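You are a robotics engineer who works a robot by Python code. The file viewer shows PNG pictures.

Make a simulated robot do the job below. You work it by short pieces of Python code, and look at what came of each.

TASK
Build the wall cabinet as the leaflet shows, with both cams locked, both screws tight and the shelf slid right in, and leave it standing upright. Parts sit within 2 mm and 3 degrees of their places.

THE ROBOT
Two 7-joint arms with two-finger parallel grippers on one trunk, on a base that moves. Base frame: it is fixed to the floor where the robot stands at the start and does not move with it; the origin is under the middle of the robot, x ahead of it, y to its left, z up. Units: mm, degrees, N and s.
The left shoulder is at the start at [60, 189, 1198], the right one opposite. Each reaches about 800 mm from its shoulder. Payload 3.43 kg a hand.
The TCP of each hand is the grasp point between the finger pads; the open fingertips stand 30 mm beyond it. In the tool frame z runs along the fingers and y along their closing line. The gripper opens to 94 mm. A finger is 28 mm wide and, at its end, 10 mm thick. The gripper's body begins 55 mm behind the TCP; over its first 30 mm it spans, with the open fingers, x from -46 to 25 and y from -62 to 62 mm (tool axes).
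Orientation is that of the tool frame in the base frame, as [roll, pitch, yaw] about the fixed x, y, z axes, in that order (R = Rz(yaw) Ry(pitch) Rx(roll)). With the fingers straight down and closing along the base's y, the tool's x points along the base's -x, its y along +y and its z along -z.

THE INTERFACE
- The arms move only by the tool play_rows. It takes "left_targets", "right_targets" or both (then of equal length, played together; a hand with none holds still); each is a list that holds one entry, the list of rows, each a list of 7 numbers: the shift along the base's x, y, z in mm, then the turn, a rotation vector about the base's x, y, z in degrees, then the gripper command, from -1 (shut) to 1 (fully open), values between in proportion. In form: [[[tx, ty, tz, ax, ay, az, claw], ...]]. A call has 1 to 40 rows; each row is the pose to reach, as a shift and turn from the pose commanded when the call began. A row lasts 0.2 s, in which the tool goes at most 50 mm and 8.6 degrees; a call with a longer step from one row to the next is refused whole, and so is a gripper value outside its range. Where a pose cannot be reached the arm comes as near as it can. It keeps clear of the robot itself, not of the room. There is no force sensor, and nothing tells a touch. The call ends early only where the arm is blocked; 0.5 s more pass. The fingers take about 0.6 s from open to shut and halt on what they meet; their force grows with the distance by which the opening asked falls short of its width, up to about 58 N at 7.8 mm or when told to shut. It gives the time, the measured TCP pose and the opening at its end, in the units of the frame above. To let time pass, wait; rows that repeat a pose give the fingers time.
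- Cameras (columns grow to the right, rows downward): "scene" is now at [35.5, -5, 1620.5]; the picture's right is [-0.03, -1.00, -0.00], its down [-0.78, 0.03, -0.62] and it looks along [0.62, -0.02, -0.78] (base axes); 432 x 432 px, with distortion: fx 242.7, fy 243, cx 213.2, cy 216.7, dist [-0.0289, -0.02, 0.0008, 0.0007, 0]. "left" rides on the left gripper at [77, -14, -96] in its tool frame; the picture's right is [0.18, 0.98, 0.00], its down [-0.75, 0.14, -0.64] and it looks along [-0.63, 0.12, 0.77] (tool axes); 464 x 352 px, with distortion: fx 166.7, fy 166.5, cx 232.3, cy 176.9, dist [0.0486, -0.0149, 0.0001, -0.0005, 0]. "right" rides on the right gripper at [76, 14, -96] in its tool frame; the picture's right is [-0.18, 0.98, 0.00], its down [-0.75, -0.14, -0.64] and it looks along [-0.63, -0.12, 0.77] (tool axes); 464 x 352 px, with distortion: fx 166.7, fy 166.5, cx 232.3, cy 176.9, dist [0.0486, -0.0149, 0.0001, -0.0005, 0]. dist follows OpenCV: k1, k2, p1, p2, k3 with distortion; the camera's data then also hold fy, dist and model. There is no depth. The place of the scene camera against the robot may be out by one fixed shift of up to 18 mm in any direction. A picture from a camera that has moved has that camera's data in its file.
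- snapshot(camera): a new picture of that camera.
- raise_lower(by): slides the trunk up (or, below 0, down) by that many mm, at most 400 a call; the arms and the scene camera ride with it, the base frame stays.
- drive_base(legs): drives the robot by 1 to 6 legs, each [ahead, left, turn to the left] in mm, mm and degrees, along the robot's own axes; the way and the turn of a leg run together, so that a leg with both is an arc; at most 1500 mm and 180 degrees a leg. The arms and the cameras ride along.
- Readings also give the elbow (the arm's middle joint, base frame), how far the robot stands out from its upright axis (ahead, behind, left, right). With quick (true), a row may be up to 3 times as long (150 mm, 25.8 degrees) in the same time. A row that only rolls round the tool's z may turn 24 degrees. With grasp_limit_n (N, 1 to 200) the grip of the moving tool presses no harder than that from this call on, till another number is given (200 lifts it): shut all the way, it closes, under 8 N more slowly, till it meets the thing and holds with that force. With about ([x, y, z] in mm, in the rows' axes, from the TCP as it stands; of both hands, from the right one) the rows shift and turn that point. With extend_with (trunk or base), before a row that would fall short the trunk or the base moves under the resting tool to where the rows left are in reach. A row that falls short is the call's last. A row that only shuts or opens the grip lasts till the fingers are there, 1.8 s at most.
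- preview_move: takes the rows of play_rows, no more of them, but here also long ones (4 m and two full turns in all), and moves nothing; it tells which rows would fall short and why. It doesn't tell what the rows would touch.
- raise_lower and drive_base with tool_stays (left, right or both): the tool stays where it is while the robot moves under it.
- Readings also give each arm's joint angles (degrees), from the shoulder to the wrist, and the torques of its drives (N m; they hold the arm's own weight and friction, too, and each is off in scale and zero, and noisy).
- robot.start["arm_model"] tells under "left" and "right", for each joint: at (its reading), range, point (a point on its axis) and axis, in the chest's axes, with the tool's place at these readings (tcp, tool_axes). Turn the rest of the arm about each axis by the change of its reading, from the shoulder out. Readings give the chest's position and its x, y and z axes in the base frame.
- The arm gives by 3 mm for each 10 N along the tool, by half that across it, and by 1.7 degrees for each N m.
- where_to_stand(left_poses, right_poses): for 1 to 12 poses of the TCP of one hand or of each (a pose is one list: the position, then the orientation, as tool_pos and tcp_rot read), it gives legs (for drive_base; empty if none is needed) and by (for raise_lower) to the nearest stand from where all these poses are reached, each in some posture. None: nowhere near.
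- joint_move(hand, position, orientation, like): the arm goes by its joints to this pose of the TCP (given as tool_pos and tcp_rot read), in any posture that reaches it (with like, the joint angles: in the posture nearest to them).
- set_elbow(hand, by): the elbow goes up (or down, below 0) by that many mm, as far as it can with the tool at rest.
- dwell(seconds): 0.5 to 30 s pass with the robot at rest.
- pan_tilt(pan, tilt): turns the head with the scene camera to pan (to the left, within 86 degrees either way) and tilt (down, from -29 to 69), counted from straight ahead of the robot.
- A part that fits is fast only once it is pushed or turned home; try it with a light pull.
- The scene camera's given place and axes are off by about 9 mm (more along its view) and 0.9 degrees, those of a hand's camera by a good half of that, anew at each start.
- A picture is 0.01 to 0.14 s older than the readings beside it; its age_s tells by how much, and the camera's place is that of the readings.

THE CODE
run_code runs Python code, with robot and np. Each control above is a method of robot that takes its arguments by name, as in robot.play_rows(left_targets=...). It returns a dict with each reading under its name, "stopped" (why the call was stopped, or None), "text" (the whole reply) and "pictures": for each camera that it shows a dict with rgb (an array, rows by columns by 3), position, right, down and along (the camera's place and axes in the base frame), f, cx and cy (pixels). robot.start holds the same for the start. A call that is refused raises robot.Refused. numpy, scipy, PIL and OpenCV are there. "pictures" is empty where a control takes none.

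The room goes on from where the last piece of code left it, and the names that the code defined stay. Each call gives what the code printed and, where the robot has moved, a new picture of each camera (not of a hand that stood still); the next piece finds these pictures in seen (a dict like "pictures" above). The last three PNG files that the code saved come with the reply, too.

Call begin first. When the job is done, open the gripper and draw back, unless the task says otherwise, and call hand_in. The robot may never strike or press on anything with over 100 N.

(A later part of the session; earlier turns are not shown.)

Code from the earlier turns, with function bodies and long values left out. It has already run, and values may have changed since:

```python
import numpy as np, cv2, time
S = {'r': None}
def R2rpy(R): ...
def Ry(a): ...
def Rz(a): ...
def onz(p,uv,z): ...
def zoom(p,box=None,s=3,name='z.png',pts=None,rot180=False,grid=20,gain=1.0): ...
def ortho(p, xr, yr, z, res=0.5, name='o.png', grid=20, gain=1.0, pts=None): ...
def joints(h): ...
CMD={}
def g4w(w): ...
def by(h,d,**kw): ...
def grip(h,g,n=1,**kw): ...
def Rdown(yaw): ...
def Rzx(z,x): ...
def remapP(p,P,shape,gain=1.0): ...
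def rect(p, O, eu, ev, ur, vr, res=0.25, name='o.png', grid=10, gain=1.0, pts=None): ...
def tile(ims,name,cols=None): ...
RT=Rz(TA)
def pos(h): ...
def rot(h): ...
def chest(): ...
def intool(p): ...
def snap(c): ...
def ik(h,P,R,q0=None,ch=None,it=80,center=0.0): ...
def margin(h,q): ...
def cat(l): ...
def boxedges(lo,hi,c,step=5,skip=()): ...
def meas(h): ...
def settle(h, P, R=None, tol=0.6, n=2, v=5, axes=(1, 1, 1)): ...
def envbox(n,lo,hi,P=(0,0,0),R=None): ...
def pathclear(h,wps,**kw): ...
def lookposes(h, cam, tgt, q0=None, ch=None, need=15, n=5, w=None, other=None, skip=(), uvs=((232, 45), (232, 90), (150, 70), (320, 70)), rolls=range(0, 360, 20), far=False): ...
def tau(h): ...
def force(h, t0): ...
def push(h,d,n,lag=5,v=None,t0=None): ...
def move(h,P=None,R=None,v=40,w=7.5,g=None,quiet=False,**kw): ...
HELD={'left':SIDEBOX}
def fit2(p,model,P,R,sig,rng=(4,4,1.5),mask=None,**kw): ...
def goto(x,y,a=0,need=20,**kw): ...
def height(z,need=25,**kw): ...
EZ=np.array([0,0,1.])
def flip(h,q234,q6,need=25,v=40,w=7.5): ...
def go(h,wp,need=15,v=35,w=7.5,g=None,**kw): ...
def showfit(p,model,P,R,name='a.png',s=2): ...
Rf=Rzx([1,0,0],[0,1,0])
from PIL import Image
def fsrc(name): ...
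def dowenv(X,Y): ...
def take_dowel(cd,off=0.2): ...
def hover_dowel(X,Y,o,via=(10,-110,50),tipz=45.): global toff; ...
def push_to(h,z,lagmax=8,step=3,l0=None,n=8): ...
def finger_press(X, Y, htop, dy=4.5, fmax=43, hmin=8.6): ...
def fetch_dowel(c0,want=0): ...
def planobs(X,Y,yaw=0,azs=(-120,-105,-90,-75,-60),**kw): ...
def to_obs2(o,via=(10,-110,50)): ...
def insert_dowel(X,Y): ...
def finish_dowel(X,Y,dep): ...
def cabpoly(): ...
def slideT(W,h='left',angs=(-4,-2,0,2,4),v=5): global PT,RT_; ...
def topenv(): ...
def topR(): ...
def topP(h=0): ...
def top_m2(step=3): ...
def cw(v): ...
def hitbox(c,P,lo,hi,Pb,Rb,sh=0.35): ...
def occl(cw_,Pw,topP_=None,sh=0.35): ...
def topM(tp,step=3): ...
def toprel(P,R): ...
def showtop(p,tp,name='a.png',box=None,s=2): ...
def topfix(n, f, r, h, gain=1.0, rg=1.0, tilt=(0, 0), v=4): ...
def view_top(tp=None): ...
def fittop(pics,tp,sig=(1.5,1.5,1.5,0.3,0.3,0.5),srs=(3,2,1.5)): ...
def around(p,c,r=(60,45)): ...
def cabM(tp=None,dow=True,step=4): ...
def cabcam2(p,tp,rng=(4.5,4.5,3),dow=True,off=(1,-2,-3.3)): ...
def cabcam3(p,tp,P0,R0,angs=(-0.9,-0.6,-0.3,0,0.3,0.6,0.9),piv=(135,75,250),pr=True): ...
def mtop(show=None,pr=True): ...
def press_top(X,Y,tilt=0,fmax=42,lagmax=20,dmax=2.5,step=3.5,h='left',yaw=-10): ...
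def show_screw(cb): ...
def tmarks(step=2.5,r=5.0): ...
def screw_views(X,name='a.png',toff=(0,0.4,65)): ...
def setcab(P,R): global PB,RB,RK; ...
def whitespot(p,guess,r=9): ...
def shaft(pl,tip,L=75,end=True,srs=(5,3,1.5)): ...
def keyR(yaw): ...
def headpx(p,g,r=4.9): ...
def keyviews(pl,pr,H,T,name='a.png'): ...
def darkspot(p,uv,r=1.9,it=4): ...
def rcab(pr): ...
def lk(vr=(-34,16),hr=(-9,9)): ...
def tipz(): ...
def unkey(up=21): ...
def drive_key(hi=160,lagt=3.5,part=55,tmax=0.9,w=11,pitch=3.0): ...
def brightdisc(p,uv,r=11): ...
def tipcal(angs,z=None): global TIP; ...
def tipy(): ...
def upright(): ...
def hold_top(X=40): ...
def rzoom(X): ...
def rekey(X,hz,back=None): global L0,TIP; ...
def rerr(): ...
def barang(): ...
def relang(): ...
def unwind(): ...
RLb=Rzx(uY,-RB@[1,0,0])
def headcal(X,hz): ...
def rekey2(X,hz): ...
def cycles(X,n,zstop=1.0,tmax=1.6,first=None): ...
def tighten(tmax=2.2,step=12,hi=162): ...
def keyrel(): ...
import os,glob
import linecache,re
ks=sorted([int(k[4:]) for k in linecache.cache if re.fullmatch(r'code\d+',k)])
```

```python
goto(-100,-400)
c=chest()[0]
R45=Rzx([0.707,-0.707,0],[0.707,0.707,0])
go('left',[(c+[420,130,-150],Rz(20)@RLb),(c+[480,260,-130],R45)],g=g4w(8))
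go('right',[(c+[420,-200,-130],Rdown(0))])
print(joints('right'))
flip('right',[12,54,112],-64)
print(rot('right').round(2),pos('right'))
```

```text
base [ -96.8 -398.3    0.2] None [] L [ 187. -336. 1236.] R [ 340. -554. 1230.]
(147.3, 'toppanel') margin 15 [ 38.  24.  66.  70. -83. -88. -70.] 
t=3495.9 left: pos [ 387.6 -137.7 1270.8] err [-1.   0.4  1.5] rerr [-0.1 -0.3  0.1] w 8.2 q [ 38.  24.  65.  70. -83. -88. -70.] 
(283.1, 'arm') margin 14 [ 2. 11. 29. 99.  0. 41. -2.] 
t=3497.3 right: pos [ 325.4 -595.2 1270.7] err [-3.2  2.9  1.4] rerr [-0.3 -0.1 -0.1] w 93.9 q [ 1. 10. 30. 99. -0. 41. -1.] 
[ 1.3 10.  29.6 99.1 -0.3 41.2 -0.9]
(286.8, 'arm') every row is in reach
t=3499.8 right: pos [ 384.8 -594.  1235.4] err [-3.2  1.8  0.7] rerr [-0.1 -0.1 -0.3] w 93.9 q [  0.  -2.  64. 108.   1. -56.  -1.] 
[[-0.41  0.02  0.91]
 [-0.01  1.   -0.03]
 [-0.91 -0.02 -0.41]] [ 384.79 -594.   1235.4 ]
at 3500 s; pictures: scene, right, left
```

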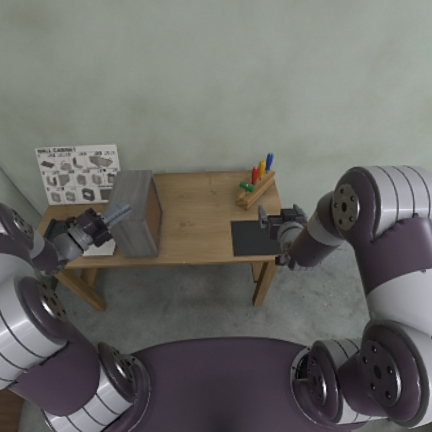

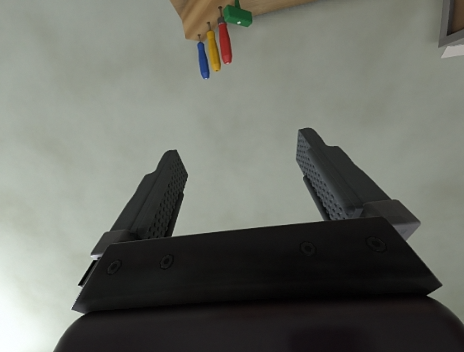

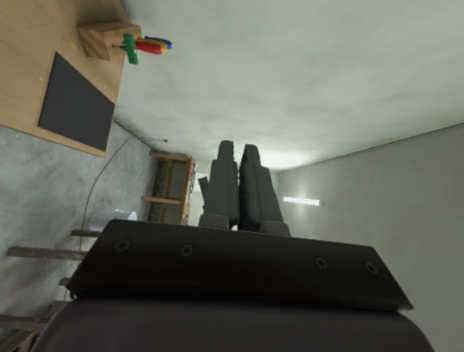

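```python
c=chest()[0]
go('right',[(c+[470,-150,-160],Rf)],g=g4w(16))
goto(-100,150)
for bx,by_,z in[(-100,200,1130),(-50,200,1130),(0,200,1130),(0,150,1130),(-50,150,1180),(0,200,1200),(40,200,1130)]:
    ch=(np.array([bx,by_,z],float),np.eye(3)); print(bx,by_,z)
    for P in ([477,170,843],[440,170,843],[505,130,961],[505,30,961]):
        q,e1,e2=ik('right',np.array(P,float),Rf,[0,20,60,90,0,-70,90],ch,center=10); print('   R',P,q.round(),round(e1),round(margin('right',q)))
print(joints('right'))
print(fsrc('ik')); print(fsrc('rect')); print(fsrc('fitrect')); print(fsrc('fitpose')); print(fsrc('fit2')); print(fsrc('showfit')); print(fsrc('cabcam3')); print(fsrc('boxedges'))
```

```text
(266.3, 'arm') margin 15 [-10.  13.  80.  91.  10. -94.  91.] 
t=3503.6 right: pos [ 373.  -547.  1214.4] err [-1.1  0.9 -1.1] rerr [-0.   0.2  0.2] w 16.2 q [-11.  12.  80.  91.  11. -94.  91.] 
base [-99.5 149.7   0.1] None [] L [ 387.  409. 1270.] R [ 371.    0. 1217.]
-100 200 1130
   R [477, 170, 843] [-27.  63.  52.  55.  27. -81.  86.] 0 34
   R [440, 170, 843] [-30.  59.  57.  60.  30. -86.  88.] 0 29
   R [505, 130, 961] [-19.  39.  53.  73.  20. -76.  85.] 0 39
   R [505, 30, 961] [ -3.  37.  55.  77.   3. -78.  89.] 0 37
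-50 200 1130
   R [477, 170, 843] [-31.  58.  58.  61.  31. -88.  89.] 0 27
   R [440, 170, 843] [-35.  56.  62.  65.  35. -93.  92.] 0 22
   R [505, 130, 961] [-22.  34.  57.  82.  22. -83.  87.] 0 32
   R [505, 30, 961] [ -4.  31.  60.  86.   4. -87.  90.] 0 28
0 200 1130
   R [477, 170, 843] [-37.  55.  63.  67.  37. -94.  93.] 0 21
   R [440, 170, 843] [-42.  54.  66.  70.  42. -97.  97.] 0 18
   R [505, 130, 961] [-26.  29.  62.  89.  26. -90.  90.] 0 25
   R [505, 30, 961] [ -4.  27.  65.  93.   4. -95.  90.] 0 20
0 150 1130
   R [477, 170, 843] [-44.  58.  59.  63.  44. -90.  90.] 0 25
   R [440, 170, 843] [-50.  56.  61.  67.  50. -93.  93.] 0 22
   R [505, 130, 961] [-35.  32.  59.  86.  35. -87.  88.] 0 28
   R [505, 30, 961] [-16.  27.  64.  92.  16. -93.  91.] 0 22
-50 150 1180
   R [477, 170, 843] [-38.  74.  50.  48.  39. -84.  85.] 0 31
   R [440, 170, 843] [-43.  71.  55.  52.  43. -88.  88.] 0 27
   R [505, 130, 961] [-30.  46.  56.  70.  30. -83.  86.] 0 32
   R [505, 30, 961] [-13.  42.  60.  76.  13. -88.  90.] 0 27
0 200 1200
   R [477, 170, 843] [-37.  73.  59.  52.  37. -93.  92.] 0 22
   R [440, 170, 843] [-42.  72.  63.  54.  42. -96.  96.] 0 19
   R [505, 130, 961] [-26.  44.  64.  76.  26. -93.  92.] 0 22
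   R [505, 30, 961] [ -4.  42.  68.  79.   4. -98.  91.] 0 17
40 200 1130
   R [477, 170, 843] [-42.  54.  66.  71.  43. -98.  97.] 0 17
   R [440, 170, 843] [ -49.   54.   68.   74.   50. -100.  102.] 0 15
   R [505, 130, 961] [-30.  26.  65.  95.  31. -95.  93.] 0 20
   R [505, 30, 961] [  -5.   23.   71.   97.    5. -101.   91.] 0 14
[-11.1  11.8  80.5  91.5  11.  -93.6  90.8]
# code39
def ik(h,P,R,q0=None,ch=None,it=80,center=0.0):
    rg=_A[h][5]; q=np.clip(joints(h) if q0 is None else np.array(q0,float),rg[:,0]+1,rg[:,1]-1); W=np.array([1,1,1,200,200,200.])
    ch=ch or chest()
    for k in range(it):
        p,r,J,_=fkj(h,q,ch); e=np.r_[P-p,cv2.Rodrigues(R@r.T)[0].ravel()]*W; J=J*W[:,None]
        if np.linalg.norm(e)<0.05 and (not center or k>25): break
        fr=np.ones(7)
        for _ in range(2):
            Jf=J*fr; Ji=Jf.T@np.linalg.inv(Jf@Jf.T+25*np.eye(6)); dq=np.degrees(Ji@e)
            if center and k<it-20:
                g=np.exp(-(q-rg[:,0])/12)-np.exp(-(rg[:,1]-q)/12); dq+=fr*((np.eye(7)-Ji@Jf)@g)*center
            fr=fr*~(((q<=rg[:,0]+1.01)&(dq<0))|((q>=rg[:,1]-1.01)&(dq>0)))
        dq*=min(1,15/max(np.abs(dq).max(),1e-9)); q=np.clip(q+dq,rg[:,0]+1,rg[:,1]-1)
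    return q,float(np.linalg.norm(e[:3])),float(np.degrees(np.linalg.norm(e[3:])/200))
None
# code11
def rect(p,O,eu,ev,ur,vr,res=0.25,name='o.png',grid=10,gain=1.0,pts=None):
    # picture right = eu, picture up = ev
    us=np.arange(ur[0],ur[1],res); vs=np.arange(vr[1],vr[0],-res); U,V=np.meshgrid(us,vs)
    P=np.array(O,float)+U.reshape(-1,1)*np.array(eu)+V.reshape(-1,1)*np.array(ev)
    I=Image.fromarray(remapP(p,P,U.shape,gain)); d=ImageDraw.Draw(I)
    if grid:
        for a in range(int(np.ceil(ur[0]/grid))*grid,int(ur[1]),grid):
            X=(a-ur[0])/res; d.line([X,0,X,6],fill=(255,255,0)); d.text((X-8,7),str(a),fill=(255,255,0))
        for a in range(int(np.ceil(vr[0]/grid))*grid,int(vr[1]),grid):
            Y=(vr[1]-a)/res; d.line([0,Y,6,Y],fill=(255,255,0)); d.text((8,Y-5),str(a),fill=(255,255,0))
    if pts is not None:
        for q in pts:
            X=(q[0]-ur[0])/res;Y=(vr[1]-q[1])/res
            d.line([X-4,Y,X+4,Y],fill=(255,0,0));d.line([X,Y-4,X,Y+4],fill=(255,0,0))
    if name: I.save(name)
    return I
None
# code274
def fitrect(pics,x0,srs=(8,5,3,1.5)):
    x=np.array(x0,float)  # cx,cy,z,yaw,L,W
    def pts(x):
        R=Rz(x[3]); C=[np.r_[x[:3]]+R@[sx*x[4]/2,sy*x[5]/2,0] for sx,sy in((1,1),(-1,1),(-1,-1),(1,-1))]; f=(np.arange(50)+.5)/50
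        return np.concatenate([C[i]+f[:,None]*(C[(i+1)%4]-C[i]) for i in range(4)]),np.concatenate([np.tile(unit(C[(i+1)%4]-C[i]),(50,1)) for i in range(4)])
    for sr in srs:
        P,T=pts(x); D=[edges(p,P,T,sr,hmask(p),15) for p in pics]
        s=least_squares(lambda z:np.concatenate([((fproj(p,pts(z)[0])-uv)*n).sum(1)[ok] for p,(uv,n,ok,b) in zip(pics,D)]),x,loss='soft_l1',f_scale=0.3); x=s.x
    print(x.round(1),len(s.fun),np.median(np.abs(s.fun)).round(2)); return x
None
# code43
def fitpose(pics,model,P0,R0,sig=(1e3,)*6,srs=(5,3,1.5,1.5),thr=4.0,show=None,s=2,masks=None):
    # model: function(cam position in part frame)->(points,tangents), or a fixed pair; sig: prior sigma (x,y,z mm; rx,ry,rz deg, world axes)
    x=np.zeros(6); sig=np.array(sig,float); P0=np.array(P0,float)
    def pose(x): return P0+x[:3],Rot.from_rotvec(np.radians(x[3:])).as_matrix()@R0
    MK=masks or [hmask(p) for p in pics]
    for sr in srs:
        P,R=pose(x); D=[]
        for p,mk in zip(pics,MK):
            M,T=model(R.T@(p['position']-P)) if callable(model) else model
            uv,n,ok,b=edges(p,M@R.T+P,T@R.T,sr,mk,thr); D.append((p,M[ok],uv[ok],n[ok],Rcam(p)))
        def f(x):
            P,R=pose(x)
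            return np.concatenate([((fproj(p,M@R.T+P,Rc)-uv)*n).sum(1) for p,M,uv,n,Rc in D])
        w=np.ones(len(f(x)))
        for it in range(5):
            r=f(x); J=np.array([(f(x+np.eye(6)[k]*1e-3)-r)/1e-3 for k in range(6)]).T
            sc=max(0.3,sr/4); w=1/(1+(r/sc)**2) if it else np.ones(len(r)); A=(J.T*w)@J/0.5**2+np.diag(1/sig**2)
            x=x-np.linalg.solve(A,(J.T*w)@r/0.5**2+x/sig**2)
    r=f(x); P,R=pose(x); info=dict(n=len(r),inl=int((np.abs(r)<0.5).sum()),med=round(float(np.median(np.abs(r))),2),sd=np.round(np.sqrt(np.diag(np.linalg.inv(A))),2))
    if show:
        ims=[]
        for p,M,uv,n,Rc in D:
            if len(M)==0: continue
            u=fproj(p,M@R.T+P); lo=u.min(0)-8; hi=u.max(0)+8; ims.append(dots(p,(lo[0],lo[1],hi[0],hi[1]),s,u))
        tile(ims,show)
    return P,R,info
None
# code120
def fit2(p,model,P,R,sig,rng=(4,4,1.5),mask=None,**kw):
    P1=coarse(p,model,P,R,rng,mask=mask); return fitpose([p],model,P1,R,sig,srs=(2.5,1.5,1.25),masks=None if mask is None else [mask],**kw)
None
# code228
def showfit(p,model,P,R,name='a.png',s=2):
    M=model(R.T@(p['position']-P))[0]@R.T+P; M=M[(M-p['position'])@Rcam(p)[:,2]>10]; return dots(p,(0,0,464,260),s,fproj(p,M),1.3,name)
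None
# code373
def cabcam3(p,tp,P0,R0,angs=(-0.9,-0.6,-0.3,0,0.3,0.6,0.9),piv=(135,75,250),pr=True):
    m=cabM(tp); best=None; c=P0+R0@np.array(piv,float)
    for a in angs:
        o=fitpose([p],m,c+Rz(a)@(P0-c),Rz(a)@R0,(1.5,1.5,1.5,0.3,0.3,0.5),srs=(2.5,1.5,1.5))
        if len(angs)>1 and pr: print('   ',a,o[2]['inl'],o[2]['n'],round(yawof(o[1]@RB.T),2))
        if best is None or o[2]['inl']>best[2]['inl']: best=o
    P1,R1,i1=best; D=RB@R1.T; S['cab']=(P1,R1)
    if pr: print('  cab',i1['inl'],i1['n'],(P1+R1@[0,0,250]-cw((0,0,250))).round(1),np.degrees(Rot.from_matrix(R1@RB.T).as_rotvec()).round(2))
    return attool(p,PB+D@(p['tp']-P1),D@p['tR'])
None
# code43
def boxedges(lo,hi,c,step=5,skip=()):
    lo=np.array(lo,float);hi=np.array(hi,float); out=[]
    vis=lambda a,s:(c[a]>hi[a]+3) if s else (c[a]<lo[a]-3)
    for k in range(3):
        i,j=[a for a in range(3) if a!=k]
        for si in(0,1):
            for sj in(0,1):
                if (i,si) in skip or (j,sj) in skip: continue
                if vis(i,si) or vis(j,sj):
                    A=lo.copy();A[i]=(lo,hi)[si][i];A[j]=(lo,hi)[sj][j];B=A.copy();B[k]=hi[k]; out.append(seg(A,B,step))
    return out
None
at 3507 s; pictures: scene, right, left
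```

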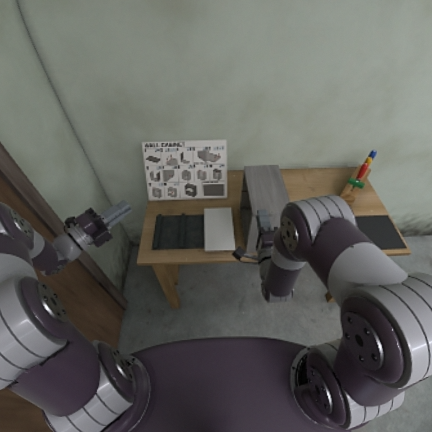

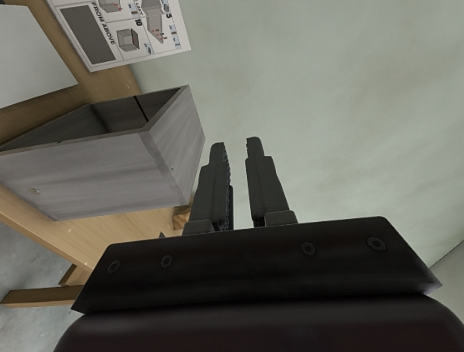

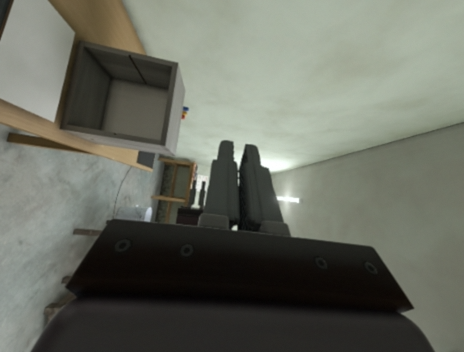

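```python
ps=snap('scene'); print(onz(ps,[(126,303),(115,330),(103,370)],0).round(), RT.T@S['r']['left_elbow'])
envbox('wardrobe',(-600,690,0),(1080,1200,2000))
c=chest()[0]
go('right',[(c+[440,-200,-160],Rf)])
Rl0=Rzx([1,0,0],[0,0,1])
go('left',[(c+[500,189,-150],Rz(0)@Rf)]); print(pathclear('left',[(None,Rl0)]))
height(1200)
o=lookposes('left',np.array([620,230,1080.]),np.array([900,170,900.]),w=8,need=20,uvs=((232,70),(232,90)),rolls=range(0,360,20),n=6,ch=(np.array([-30,150,1200.]),np.eye(3)))
```

```text
[[572. 771.   0.]
 [383. 815.   0.]
 [139. 846.   0.]] [ 137.43  473.93 1509.3 ]
(137.1, 'toppanel') margin 11 [  4.  10.  84.  95.  -4. -99.  90.] 
t=3508.3 right: pos [ 347.2  -48.8 1214.9] err [1.9 1.  0.4] rerr [-0.   0.3  0.2] w 16.2 q [  3.  10.  83.  95.  -4. -98.  90.] 
(107.9, 'wardrobe') margin 18 [ -0.  13.  77.  89.   0. -89. -90.] 
t=3510.0 left: pos [ 405.3  337.4 1225.3] err [ 0.1 -1.8  0.8] rerr [-0.   0.1  0. ] w 8.2 q [  0.  13.  76.  89.  -0. -89. -90.] 
((205.3, 'hand'), 'ikerr', 4.8, 'margin', 1, array([   3.,    0.,   94.,   76.,   -6.,  -79., -171.]))
chest [ -96.  149. 1203.] None [] L [ 406.  337. 1050.] R [ 347.  -50. 1039.]
   42 [ 683.  152. 1018.] z [ 0.86 -0.05 -0.5 ] x [0.28 0.87 0.4 ] [ -21.   58.   17.   61.   46.  -21. -152.] (81.3, 'toppanel') (232, 70)
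   41 [ 695.  149. 1037.] z [ 0.84 -0.04 -0.54] x [0.12 0.99 0.11] [ -20.   62.    8.   62.   64.  -16. -151.] (85.1, 'toppanel') (232, 70)
   38 [ 738.  227. 1078.] z [ 0.74 -0.2  -0.64] x [-0.65  0.01 -0.76] [ -7.  63.   7.  46.  23.  15. -18.] (52.9, 'leaflet') (232, 70)
   37 [ 737.  247. 1069.] z [ 0.75 -0.24 -0.62] x [-0.66 -0.32 -0.67] [ -4.  57.  26.  32.  36.  18. -12.] (56.1, 'leaflet') (232, 70)
   37 [ 731.  263. 1054.] z [ 0.76 -0.28 -0.59] x [-0.61 -0.61 -0.5 ] [-2. 54. 36. 26. 51. 19. -9.] (59.8, 'leaflet') (232, 70)
   37 [ 738.  224. 1068.] z [ 0.68 -0.21 -0.7 ] x [-0.71  0.04 -0.7 ] [ -7.  68.   2.  41.  18.  24. -13.] (54.3, 'leaflet') (232, 90)
at 3513 s; pictures: scene, right, left
```

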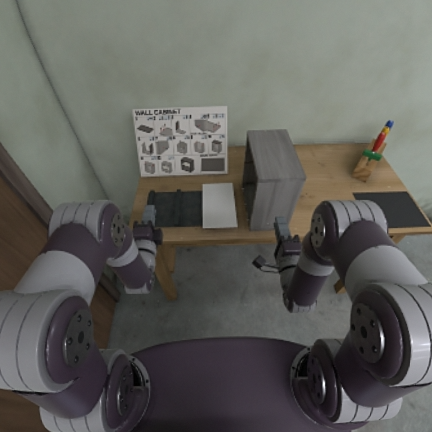

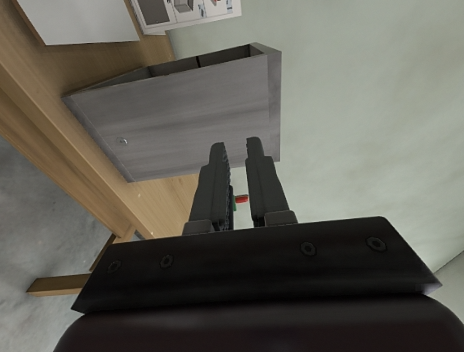

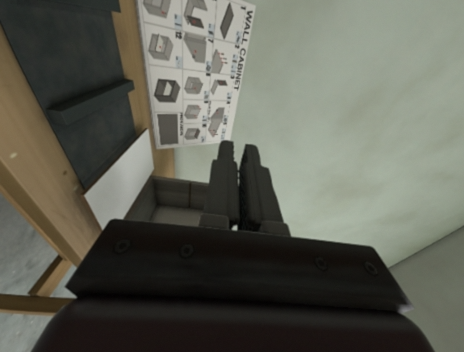

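```python
goto(-20,160)
Rq=Rz(8)@Ry(22)@Rf
go('left',[((600,290,1010),Rq),((745,215,950),Rq)],need=20,v=30)
pl=snap('left'); zoom(pl,(90,0,330,190),4,'a.png',gain=1.3)
```

```text
base [-18.3 161.1  -0.1] None [] L [ 483.  347. 1049.] R [ 424.  -39. 1039.]
(45.3, 'leaflet') margin 20 [ -17.   81.   16.   34.   56.  -28. -133.] 
t=3517.0 left: pos [746.3 214.6 950. ] err [ 1.3 -0.4  0. ] rerr [-0.   0.1  0.2] w 8.2 q [ -17.   80.   16.   36.   56.  -29. -132.]
at 3517 s; pictures: scene, right, left, a.png
```

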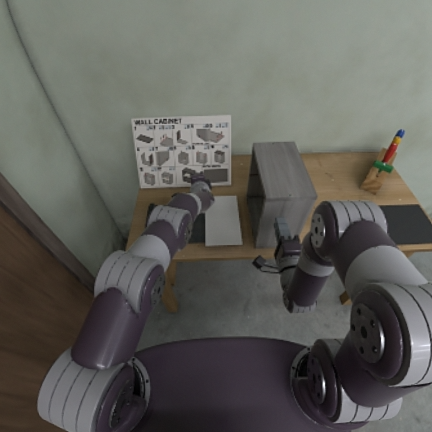

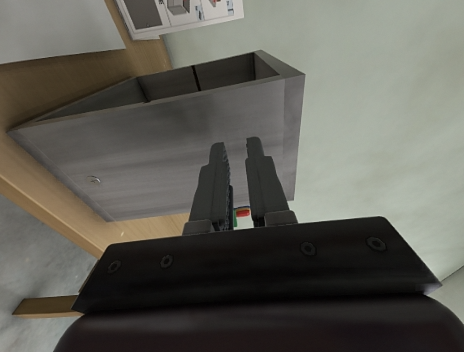

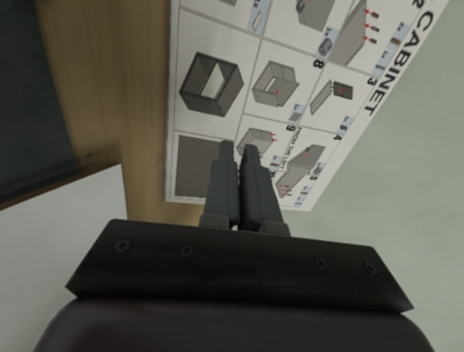

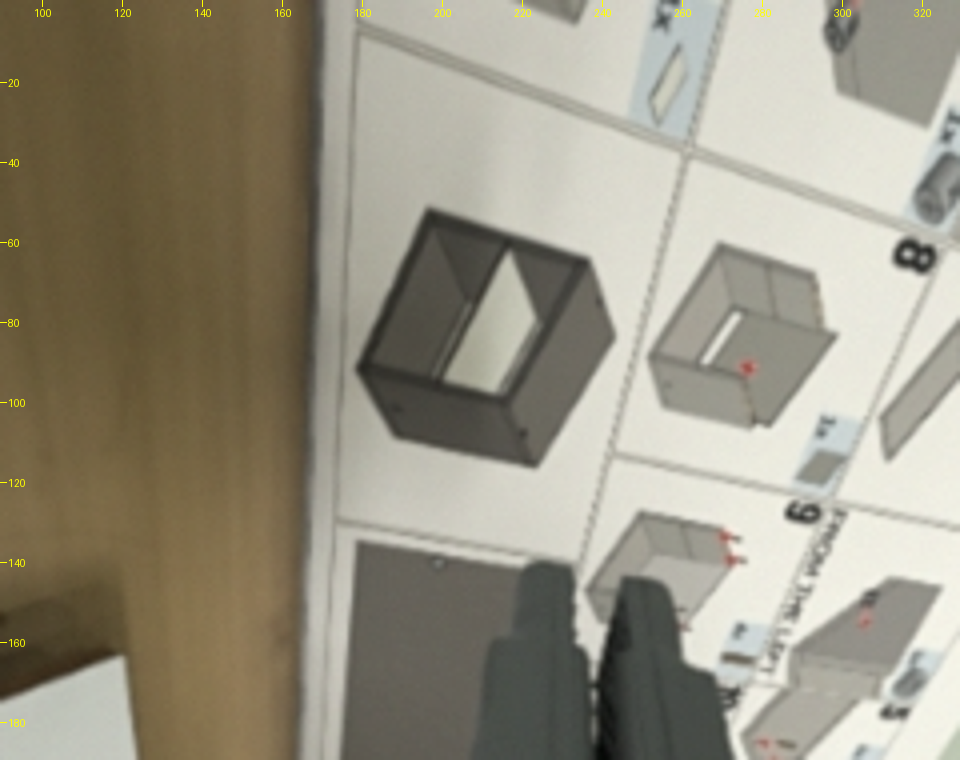

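```python
i1=Image.open('a.png').rotate(90,expand=True)
go('left',[((750,300,935),Rq)],need=20,v=30)
pl2=snap('left'); i2=zoom(pl2,(150,0,310,150),5,None,gain=1.3).rotate(90,expand=True)
i2.save('a.png')
zoom(pl,(165,35,260,130),8,None,gain=1.5).rotate(90,expand=True).save('b.png')
```

```text
(40.3, 'leaflet') margin 30 [  -8.   76.   25.   32.   37.  -26. -118.] 
t=3518.1 left: pos [751.2 300.9 934.4] err [ 1.2  0.9 -0.6] rerr [-0.1 -0.1  0. ] w 8.2 q [  -8.   77.   24.   32.   36.  -26. -117.]
at 3518 s; pictures: scene, left, a.png, b.png
```

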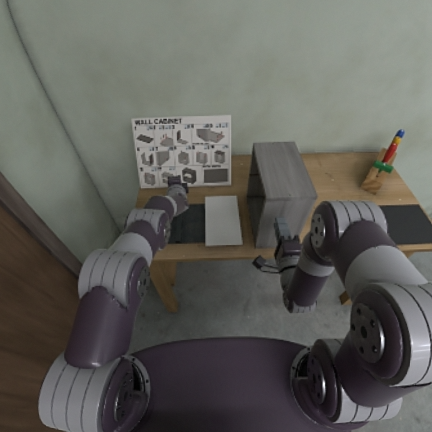

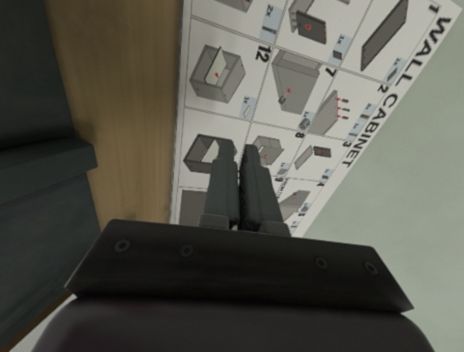

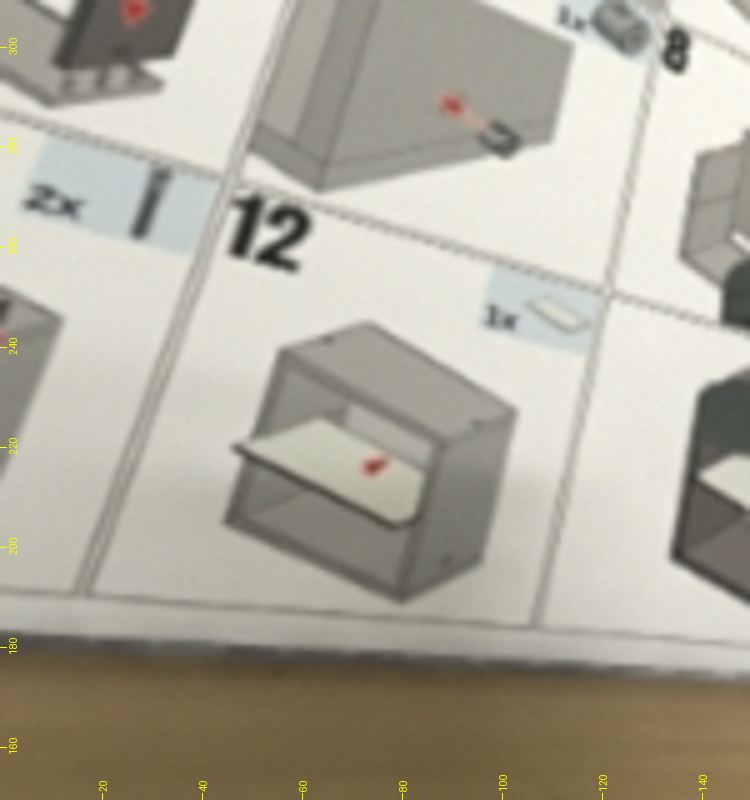

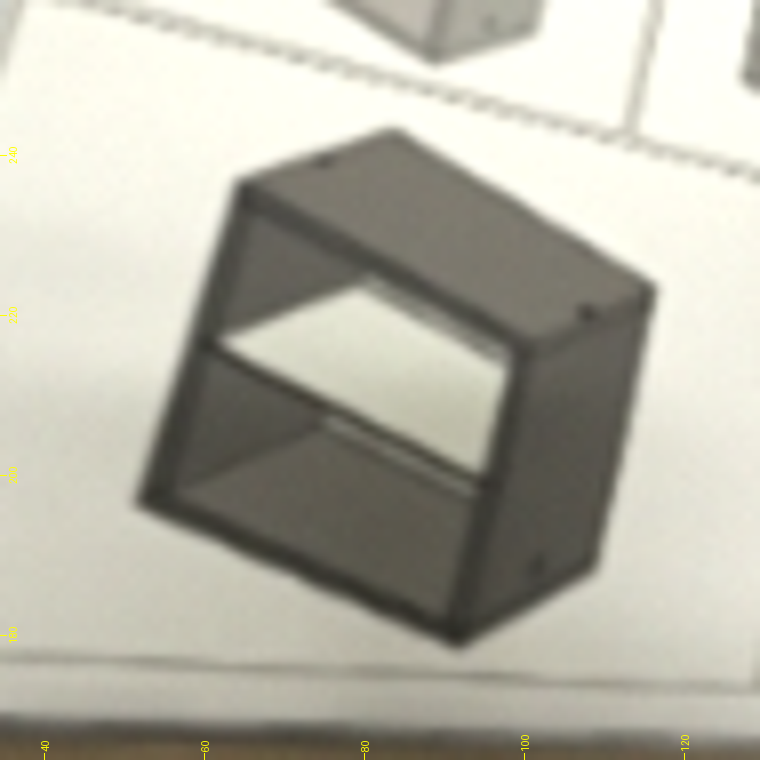

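```python
Rq2=Rz(-25)@Ry(12)@Rf
go('left',[((660,290,960),Rq),((620,235,945),Rq2)],need=15,v=30)
pl=snap('left')
go('right',[((420,-60,960),Rf),((420,-60,950),Rz(35)@Rf)],need=15,v=30)
pr=snap('right'); print(pl['position'],pr['position'])
i1=rect(pl,[0,186,0],[-1,0,0],EZ,(-760,-480),(820,870),0.3,None,20,1.5)
i2=rect(pr,[0,48,0],[1,0,0],EZ,(480,760),(820,870),0.3,None,20,1.5)
tile([i1,i2],'a.png',1)
```

```text
(48.8, 'white') margin 35 [ -4.  49.  59.  50. -24. -57. -81.] 
t=3520.9 left: pos [622.4 237.2 945.8] err [2.4 2.2 0.8] rerr [0.  0.1 0.3] w 8.2 q [ -4.  50.  60.  46. -25. -56. -80.] 
(37.9, 'sR') margin 6 [ 35.  41.  79.  61. -70. -90.  90.] 
t=3523.5 right: pos [420.4 -58.9 952.2] err [0.4 1.1 2.2] rerr [ 0.2 -0.1 -0. ] w 16.2 q [ 35.  42.  76.  65. -70. -91.  88.] 
[571.15 344.12 947.92] [302.55 -50.26 959.4 ]
at 3524 s; pictures: scene, right, left, a.png
```

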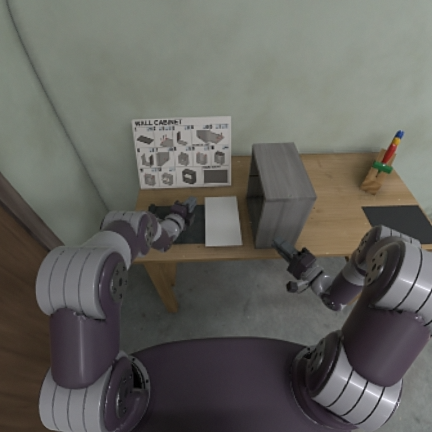

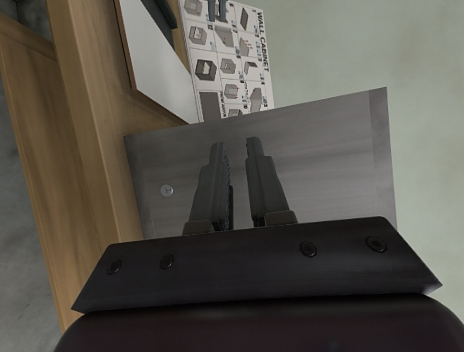

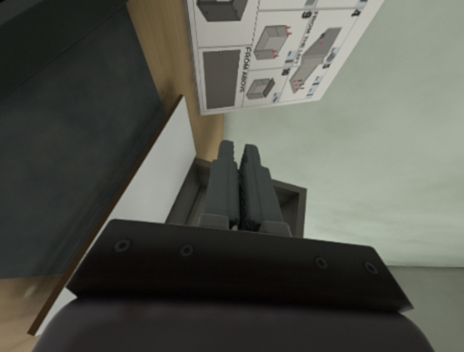

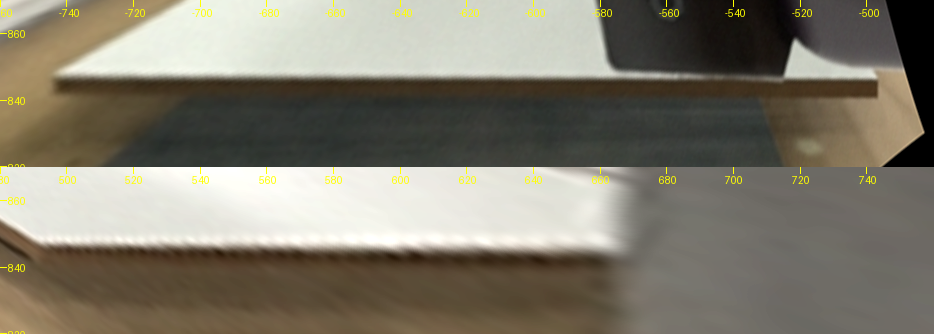

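```python
tile([zoom(pr,(115,40,200,130),7,None,gain=1.8),zoom(pl2,(185,40,260,125),7,None,gain=1.5).rotate(90,expand=True)],'a.png')
for p_,y_ in((pl,186),(pr,48)):
    for z in (848,846,844,843,842,840,838):
        P=np.array([[x,y_,z] for x in np.arange(590,650,2.)]); print(y_,z,remapP(p_,P,(1,len(P)),1.0)[0].mean(0).round())
```

```text
186 848 [140. 142. 134.]
186 846 [52. 47. 37.]
186 844 [42. 33. 21.]
186 843 [41. 33. 22.]
186 842 [40. 33. 24.]
186 840 [32. 32. 28.]
186 838 [31. 33. 31.]
48 848 [169. 166. 159.]
48 846 [127. 120. 113.]
48 844 [57. 47. 37.]
48 843 [41. 30. 19.]
48 842 [40. 28. 16.]
48 840 [53. 41. 28.]
48 838 [60. 49. 35.]
at 3524 s; pictures: a.png
```

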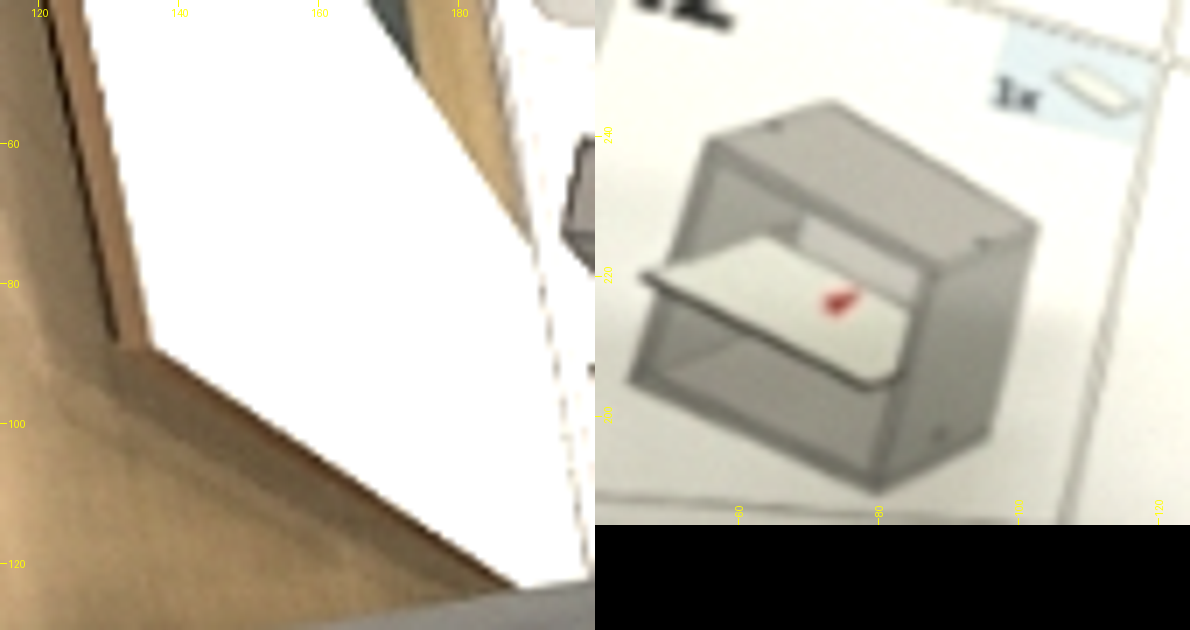

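```python
go('left',[((560,330,1020),Rz(-15)@Ry(12)@Rf)],need=15,v=30)
go('right',[((420,-45,1000),Rf),((400,0,1030),Rf)],need=15,v=30)
goto(-70,205); height(1125)
go('right',[((370,100,930),Rf),((400,168,870),Ry(6)@Rf)],need=15,v=25)
pr=snap('right')
SHL=(np.array([-124.6,-68.6,-3]),np.array([124.6,68.6,3]))
def shM(step=3):
    def m(c): return cat(boxedges(*SHL,c,step))
    return m
P_,R_,i=fit2(pr,shM(),np.array([621,117,843.]),np.eye(3),(3,3,2,0.2,0.2,1),(4.5,4.5,3)); print(P_,R2rpy(R_),i); showfit(pr,shM(),P_,R_)
```

```text
(59.5, 'white') margin 22 [  6.  21.  73.  69. -23. -62. -83.] 
t=3525.0 left: pos [ 561.7  332.9 1019.4] err [ 1.7  2.9 -0.6] rerr [0.1 0.1 0.1] w 8.2 q [  6.  21.  73.  69. -24. -62. -83.] 
(38.4, 'sR') margin 10 [ -11.   15.   85.   95.   11. -105.   93.] 
t=3526.9 right: pos [ 401.2    0.7 1030.5] err [1.2 0.7 0.5] rerr [-0.1 -0.1  0.2] w 16.2 q [ -11.   15.   84.   96.   11. -105.   93.] 
base [-73.4 201.8   0. ] None [] L [ 510.  375. 1018.] R [ 349.   44. 1029.]
chest [ -69.  203. 1129.] None [] L [510. 376. 937.] R [348.  44. 948.]
(40.6, 'table') margin 11 [-37.  38.  74.  70.  37. -86.  91.] 
t=3532.4 right: pos [399.  166.6 867.6] err [-1.  -1.4 -2.4] rerr [-0.1  0.1 -0. ] w 16.2 q [-37.  38.  74.  70.  37. -86.  91.] 
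[619.89 116.55 843.35] [-0.02  0.07 -0.32] {'n': 304, 'inl': 294, 'med': 0.12, 'sd': array([0.88, 0.32, 0.17, 0.08, 0.05, 0.1 ])}
at 3532 s; pictures: scene, right, left, a.png
```

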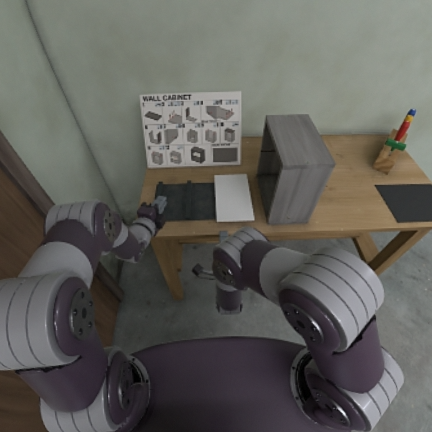

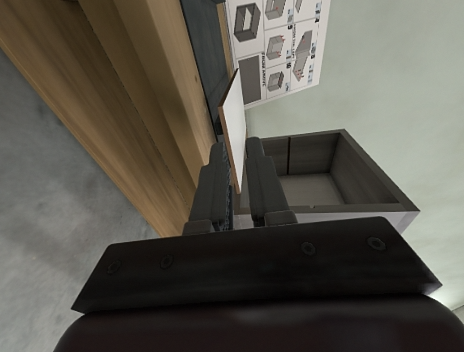

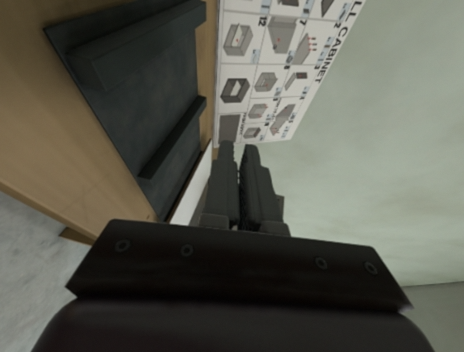

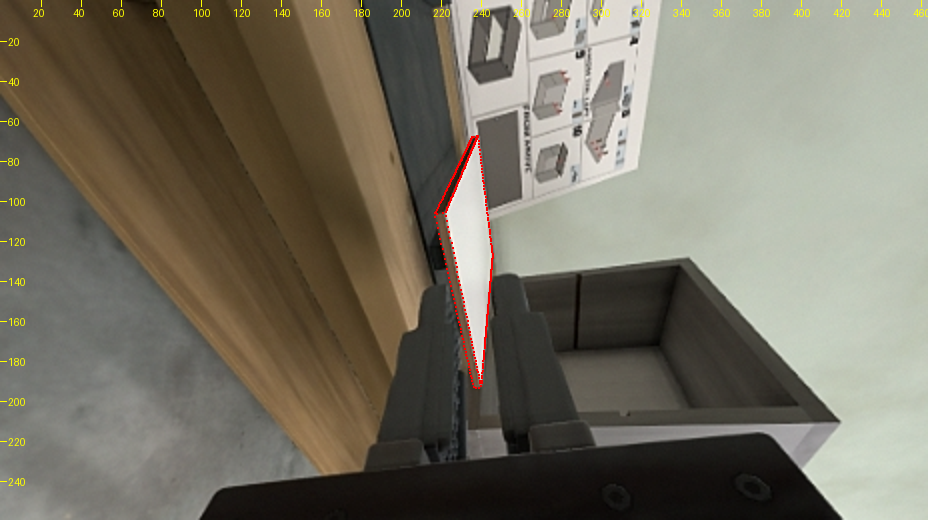

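```python
q=intool(pr)
rect(q,[14,0,0],[0,0,1],[0,1,0],(-60,40),(-45,45),0.12,'a.png',10,2.0)
print(pr['w'])
```

```text
16.2
at 3532 s; pictures: a.png
```

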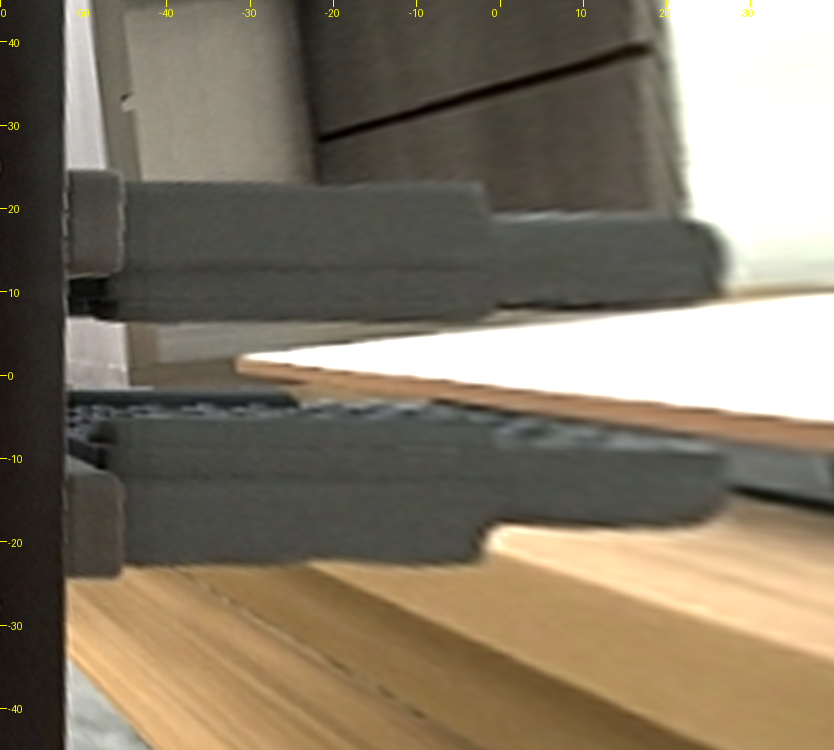

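```python
pl=snap('left'); ortho(pl,(480,760),(170,480),840,0.5,'b.png',20,2.0)
R5=Ry(5)@Rf
grip('right',g4w(14),2,quiet=True)
move('right',[445,167.5,846.8],R5,v=10,quiet=True); print(settle('right',[445,167.5,846.3],n=3,tol=0.5))
pr=snap('right'); P_,R_,i=fit2(pr,shM(),np.array([620,116.5,843.3]),Rz(-0.3),(3,3,2,0.2,0.2,1),(3,3,3)); print(P_,R2rpy(R_),i,pr['tp']); showfit(pr,shM(),P_,R_,s=3)
```

```text
[-0.19 -0.44  0.66]
[622.43 115.07 842.76] [-0.03  0.12 -0.31] {'n': 226, 'inl': 213, 'med': 0.13, 'sd': array([2.12, 0.62, 0.24, 0.1 , 0.07, 0.19])} [444.81 167.06 846.96]
at 3537 s; pictures: scene, right, b.png, a.png
```

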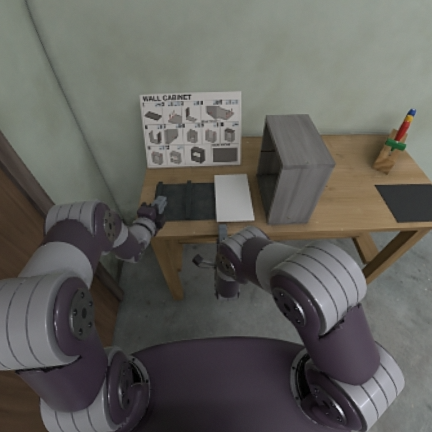

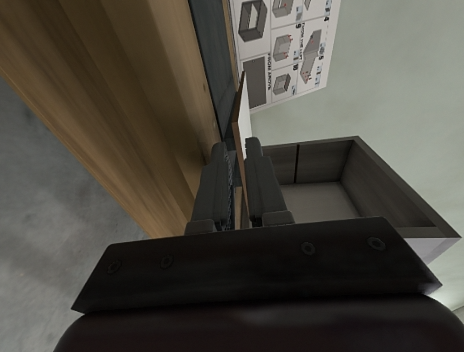

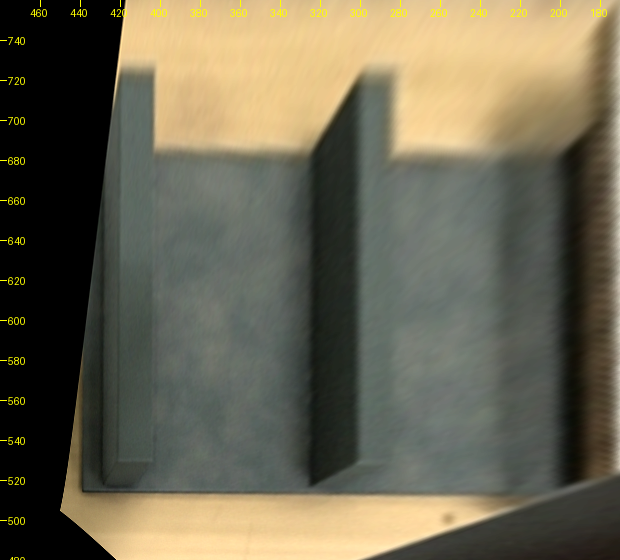

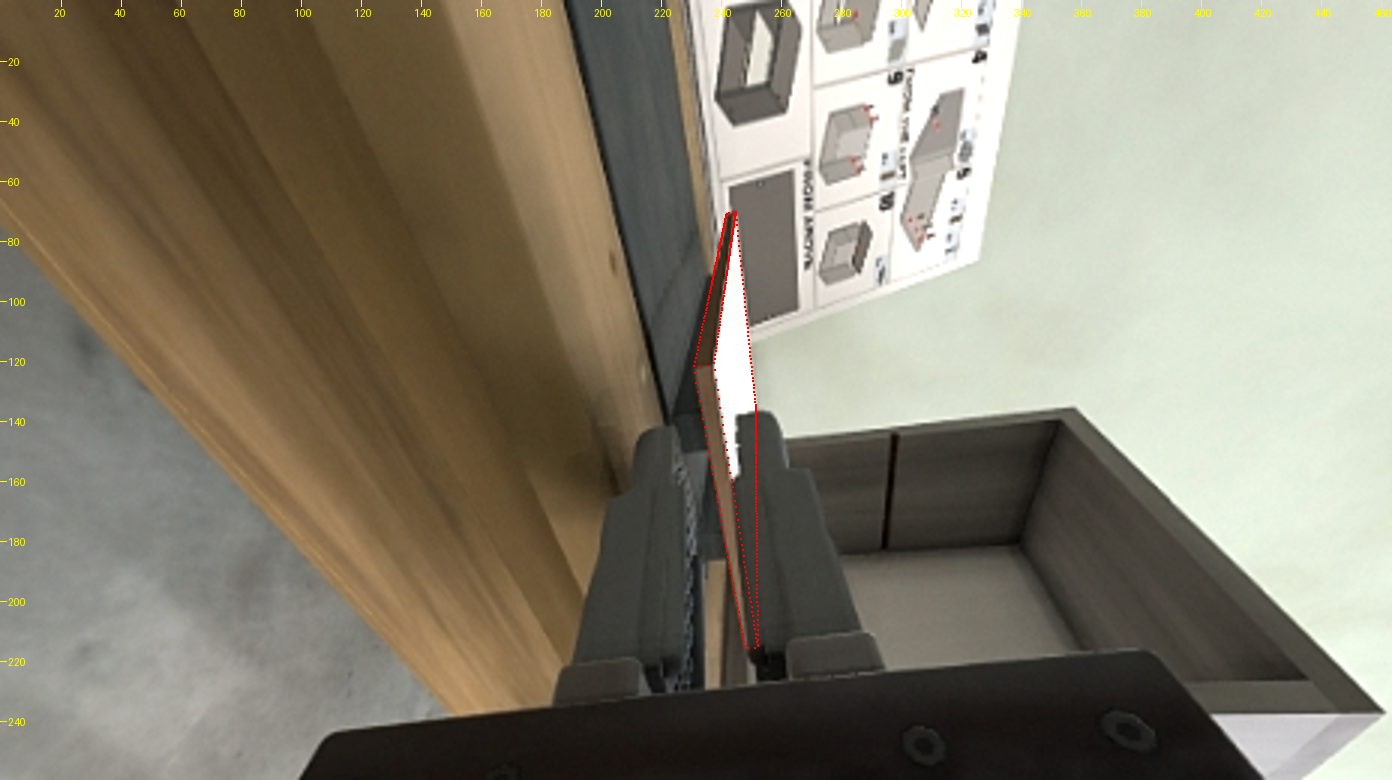

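```python
t0=tau('right'); push('right',[10.5,0,0],4,lag=4,t0=t0)
print(settle('right',[487,167.5,845.4],axes=(0,0,1)))
grip('right',-1,grasp_limit_n=200)
t0=tau('right'); by('right',[-68,0,0],v=6); print(force('right',t0))
pr=snap('right'); pl=snap('left')
```

```text
cmd 10.5 went 10.0 lag -0.4 pos [454.8 166.6 846.9] F [-5. -1.  7.] w 14.0
cmd 21.0 went 21.3 lag -1.3 pos [466.1 167.7 846.5] F [-4.  1.  6.] w 14.0
cmd 31.5 went 31.7 lag -1.1 pos [476.5 167.4 846.4] F [-1.  2.  2.] w 14.0
cmd 42.0 went 40.6 lag 0.4 pos [485.4 166.9 846.3] F [-3.  1.  6.] w 14.0
[ 0.4  -0.53 -0.46]
t=3540.7 right: pos [486.8 167.9 849.7] err [ 0.9 -1.   2.4] rerr [-0.  -1.3 -0.1] w 6.0 q [-28.  52.  64.  55.  29. -78.  86.] 
t=3543.4 right: pos [420.1 168.6 847.3] err [ 2.3 -0.3 -0. ] rerr [-0.  -2.1 -0.2] w 5.2 q [-35.  47.  72.  61.  35. -87.  90.] 
[-2.9   1.4  -5.97]
at 3543 s; pictures: scene, right
```

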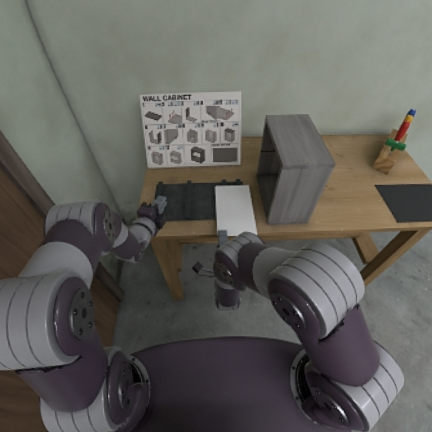

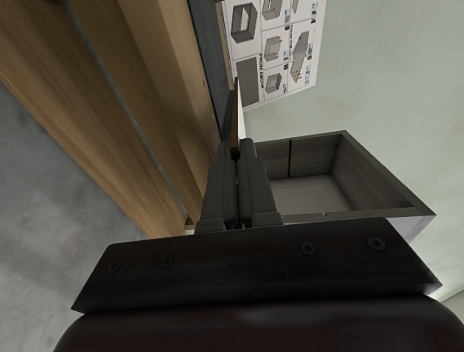

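```python
move('right',[CMD['right'][0][0],168,844.2],Rf,v=1.5,w=1.5,quiet=True); print(meas('right')[0],R2rpy(meas('right')[1]@Rf.T))
grip('right',g4w(19),3,quiet=True); print(settle('right',[419,167.5,843.6],axes=(0,1,1)))
pr=snap('right'); P_,R_,i=fit2(pr,shM(),np.array([553.5,116.5,843.2]),Rz(-0.3),(2,3,2,0.2,0.2,1),(3,3,3)); print(P_,R2rpy(R_),i,pr['tp']); showfit(pr,shM(),P_,R_,s=3)
ps=snap('scene'); pl=snap('left'); showfit(pl,shM(),P_,R_,'b.png',s=2)
```

```text
[418.38 168.12 842.31] [-0.   -0.09 -0.2 ]
[-1.01  0.01  0.39]
[553.41 114.38 843.19] [-0.17  0.03 -0.34] {'n': 310, 'inl': 300, 'med': 0.11, 'sd': array([1.2 , 0.67, 0.08, 0.06, 0.04, 0.29])} [417.99 167.51 843.99]
at 3547 s; pictures: scene, right, a.png, b.png
```

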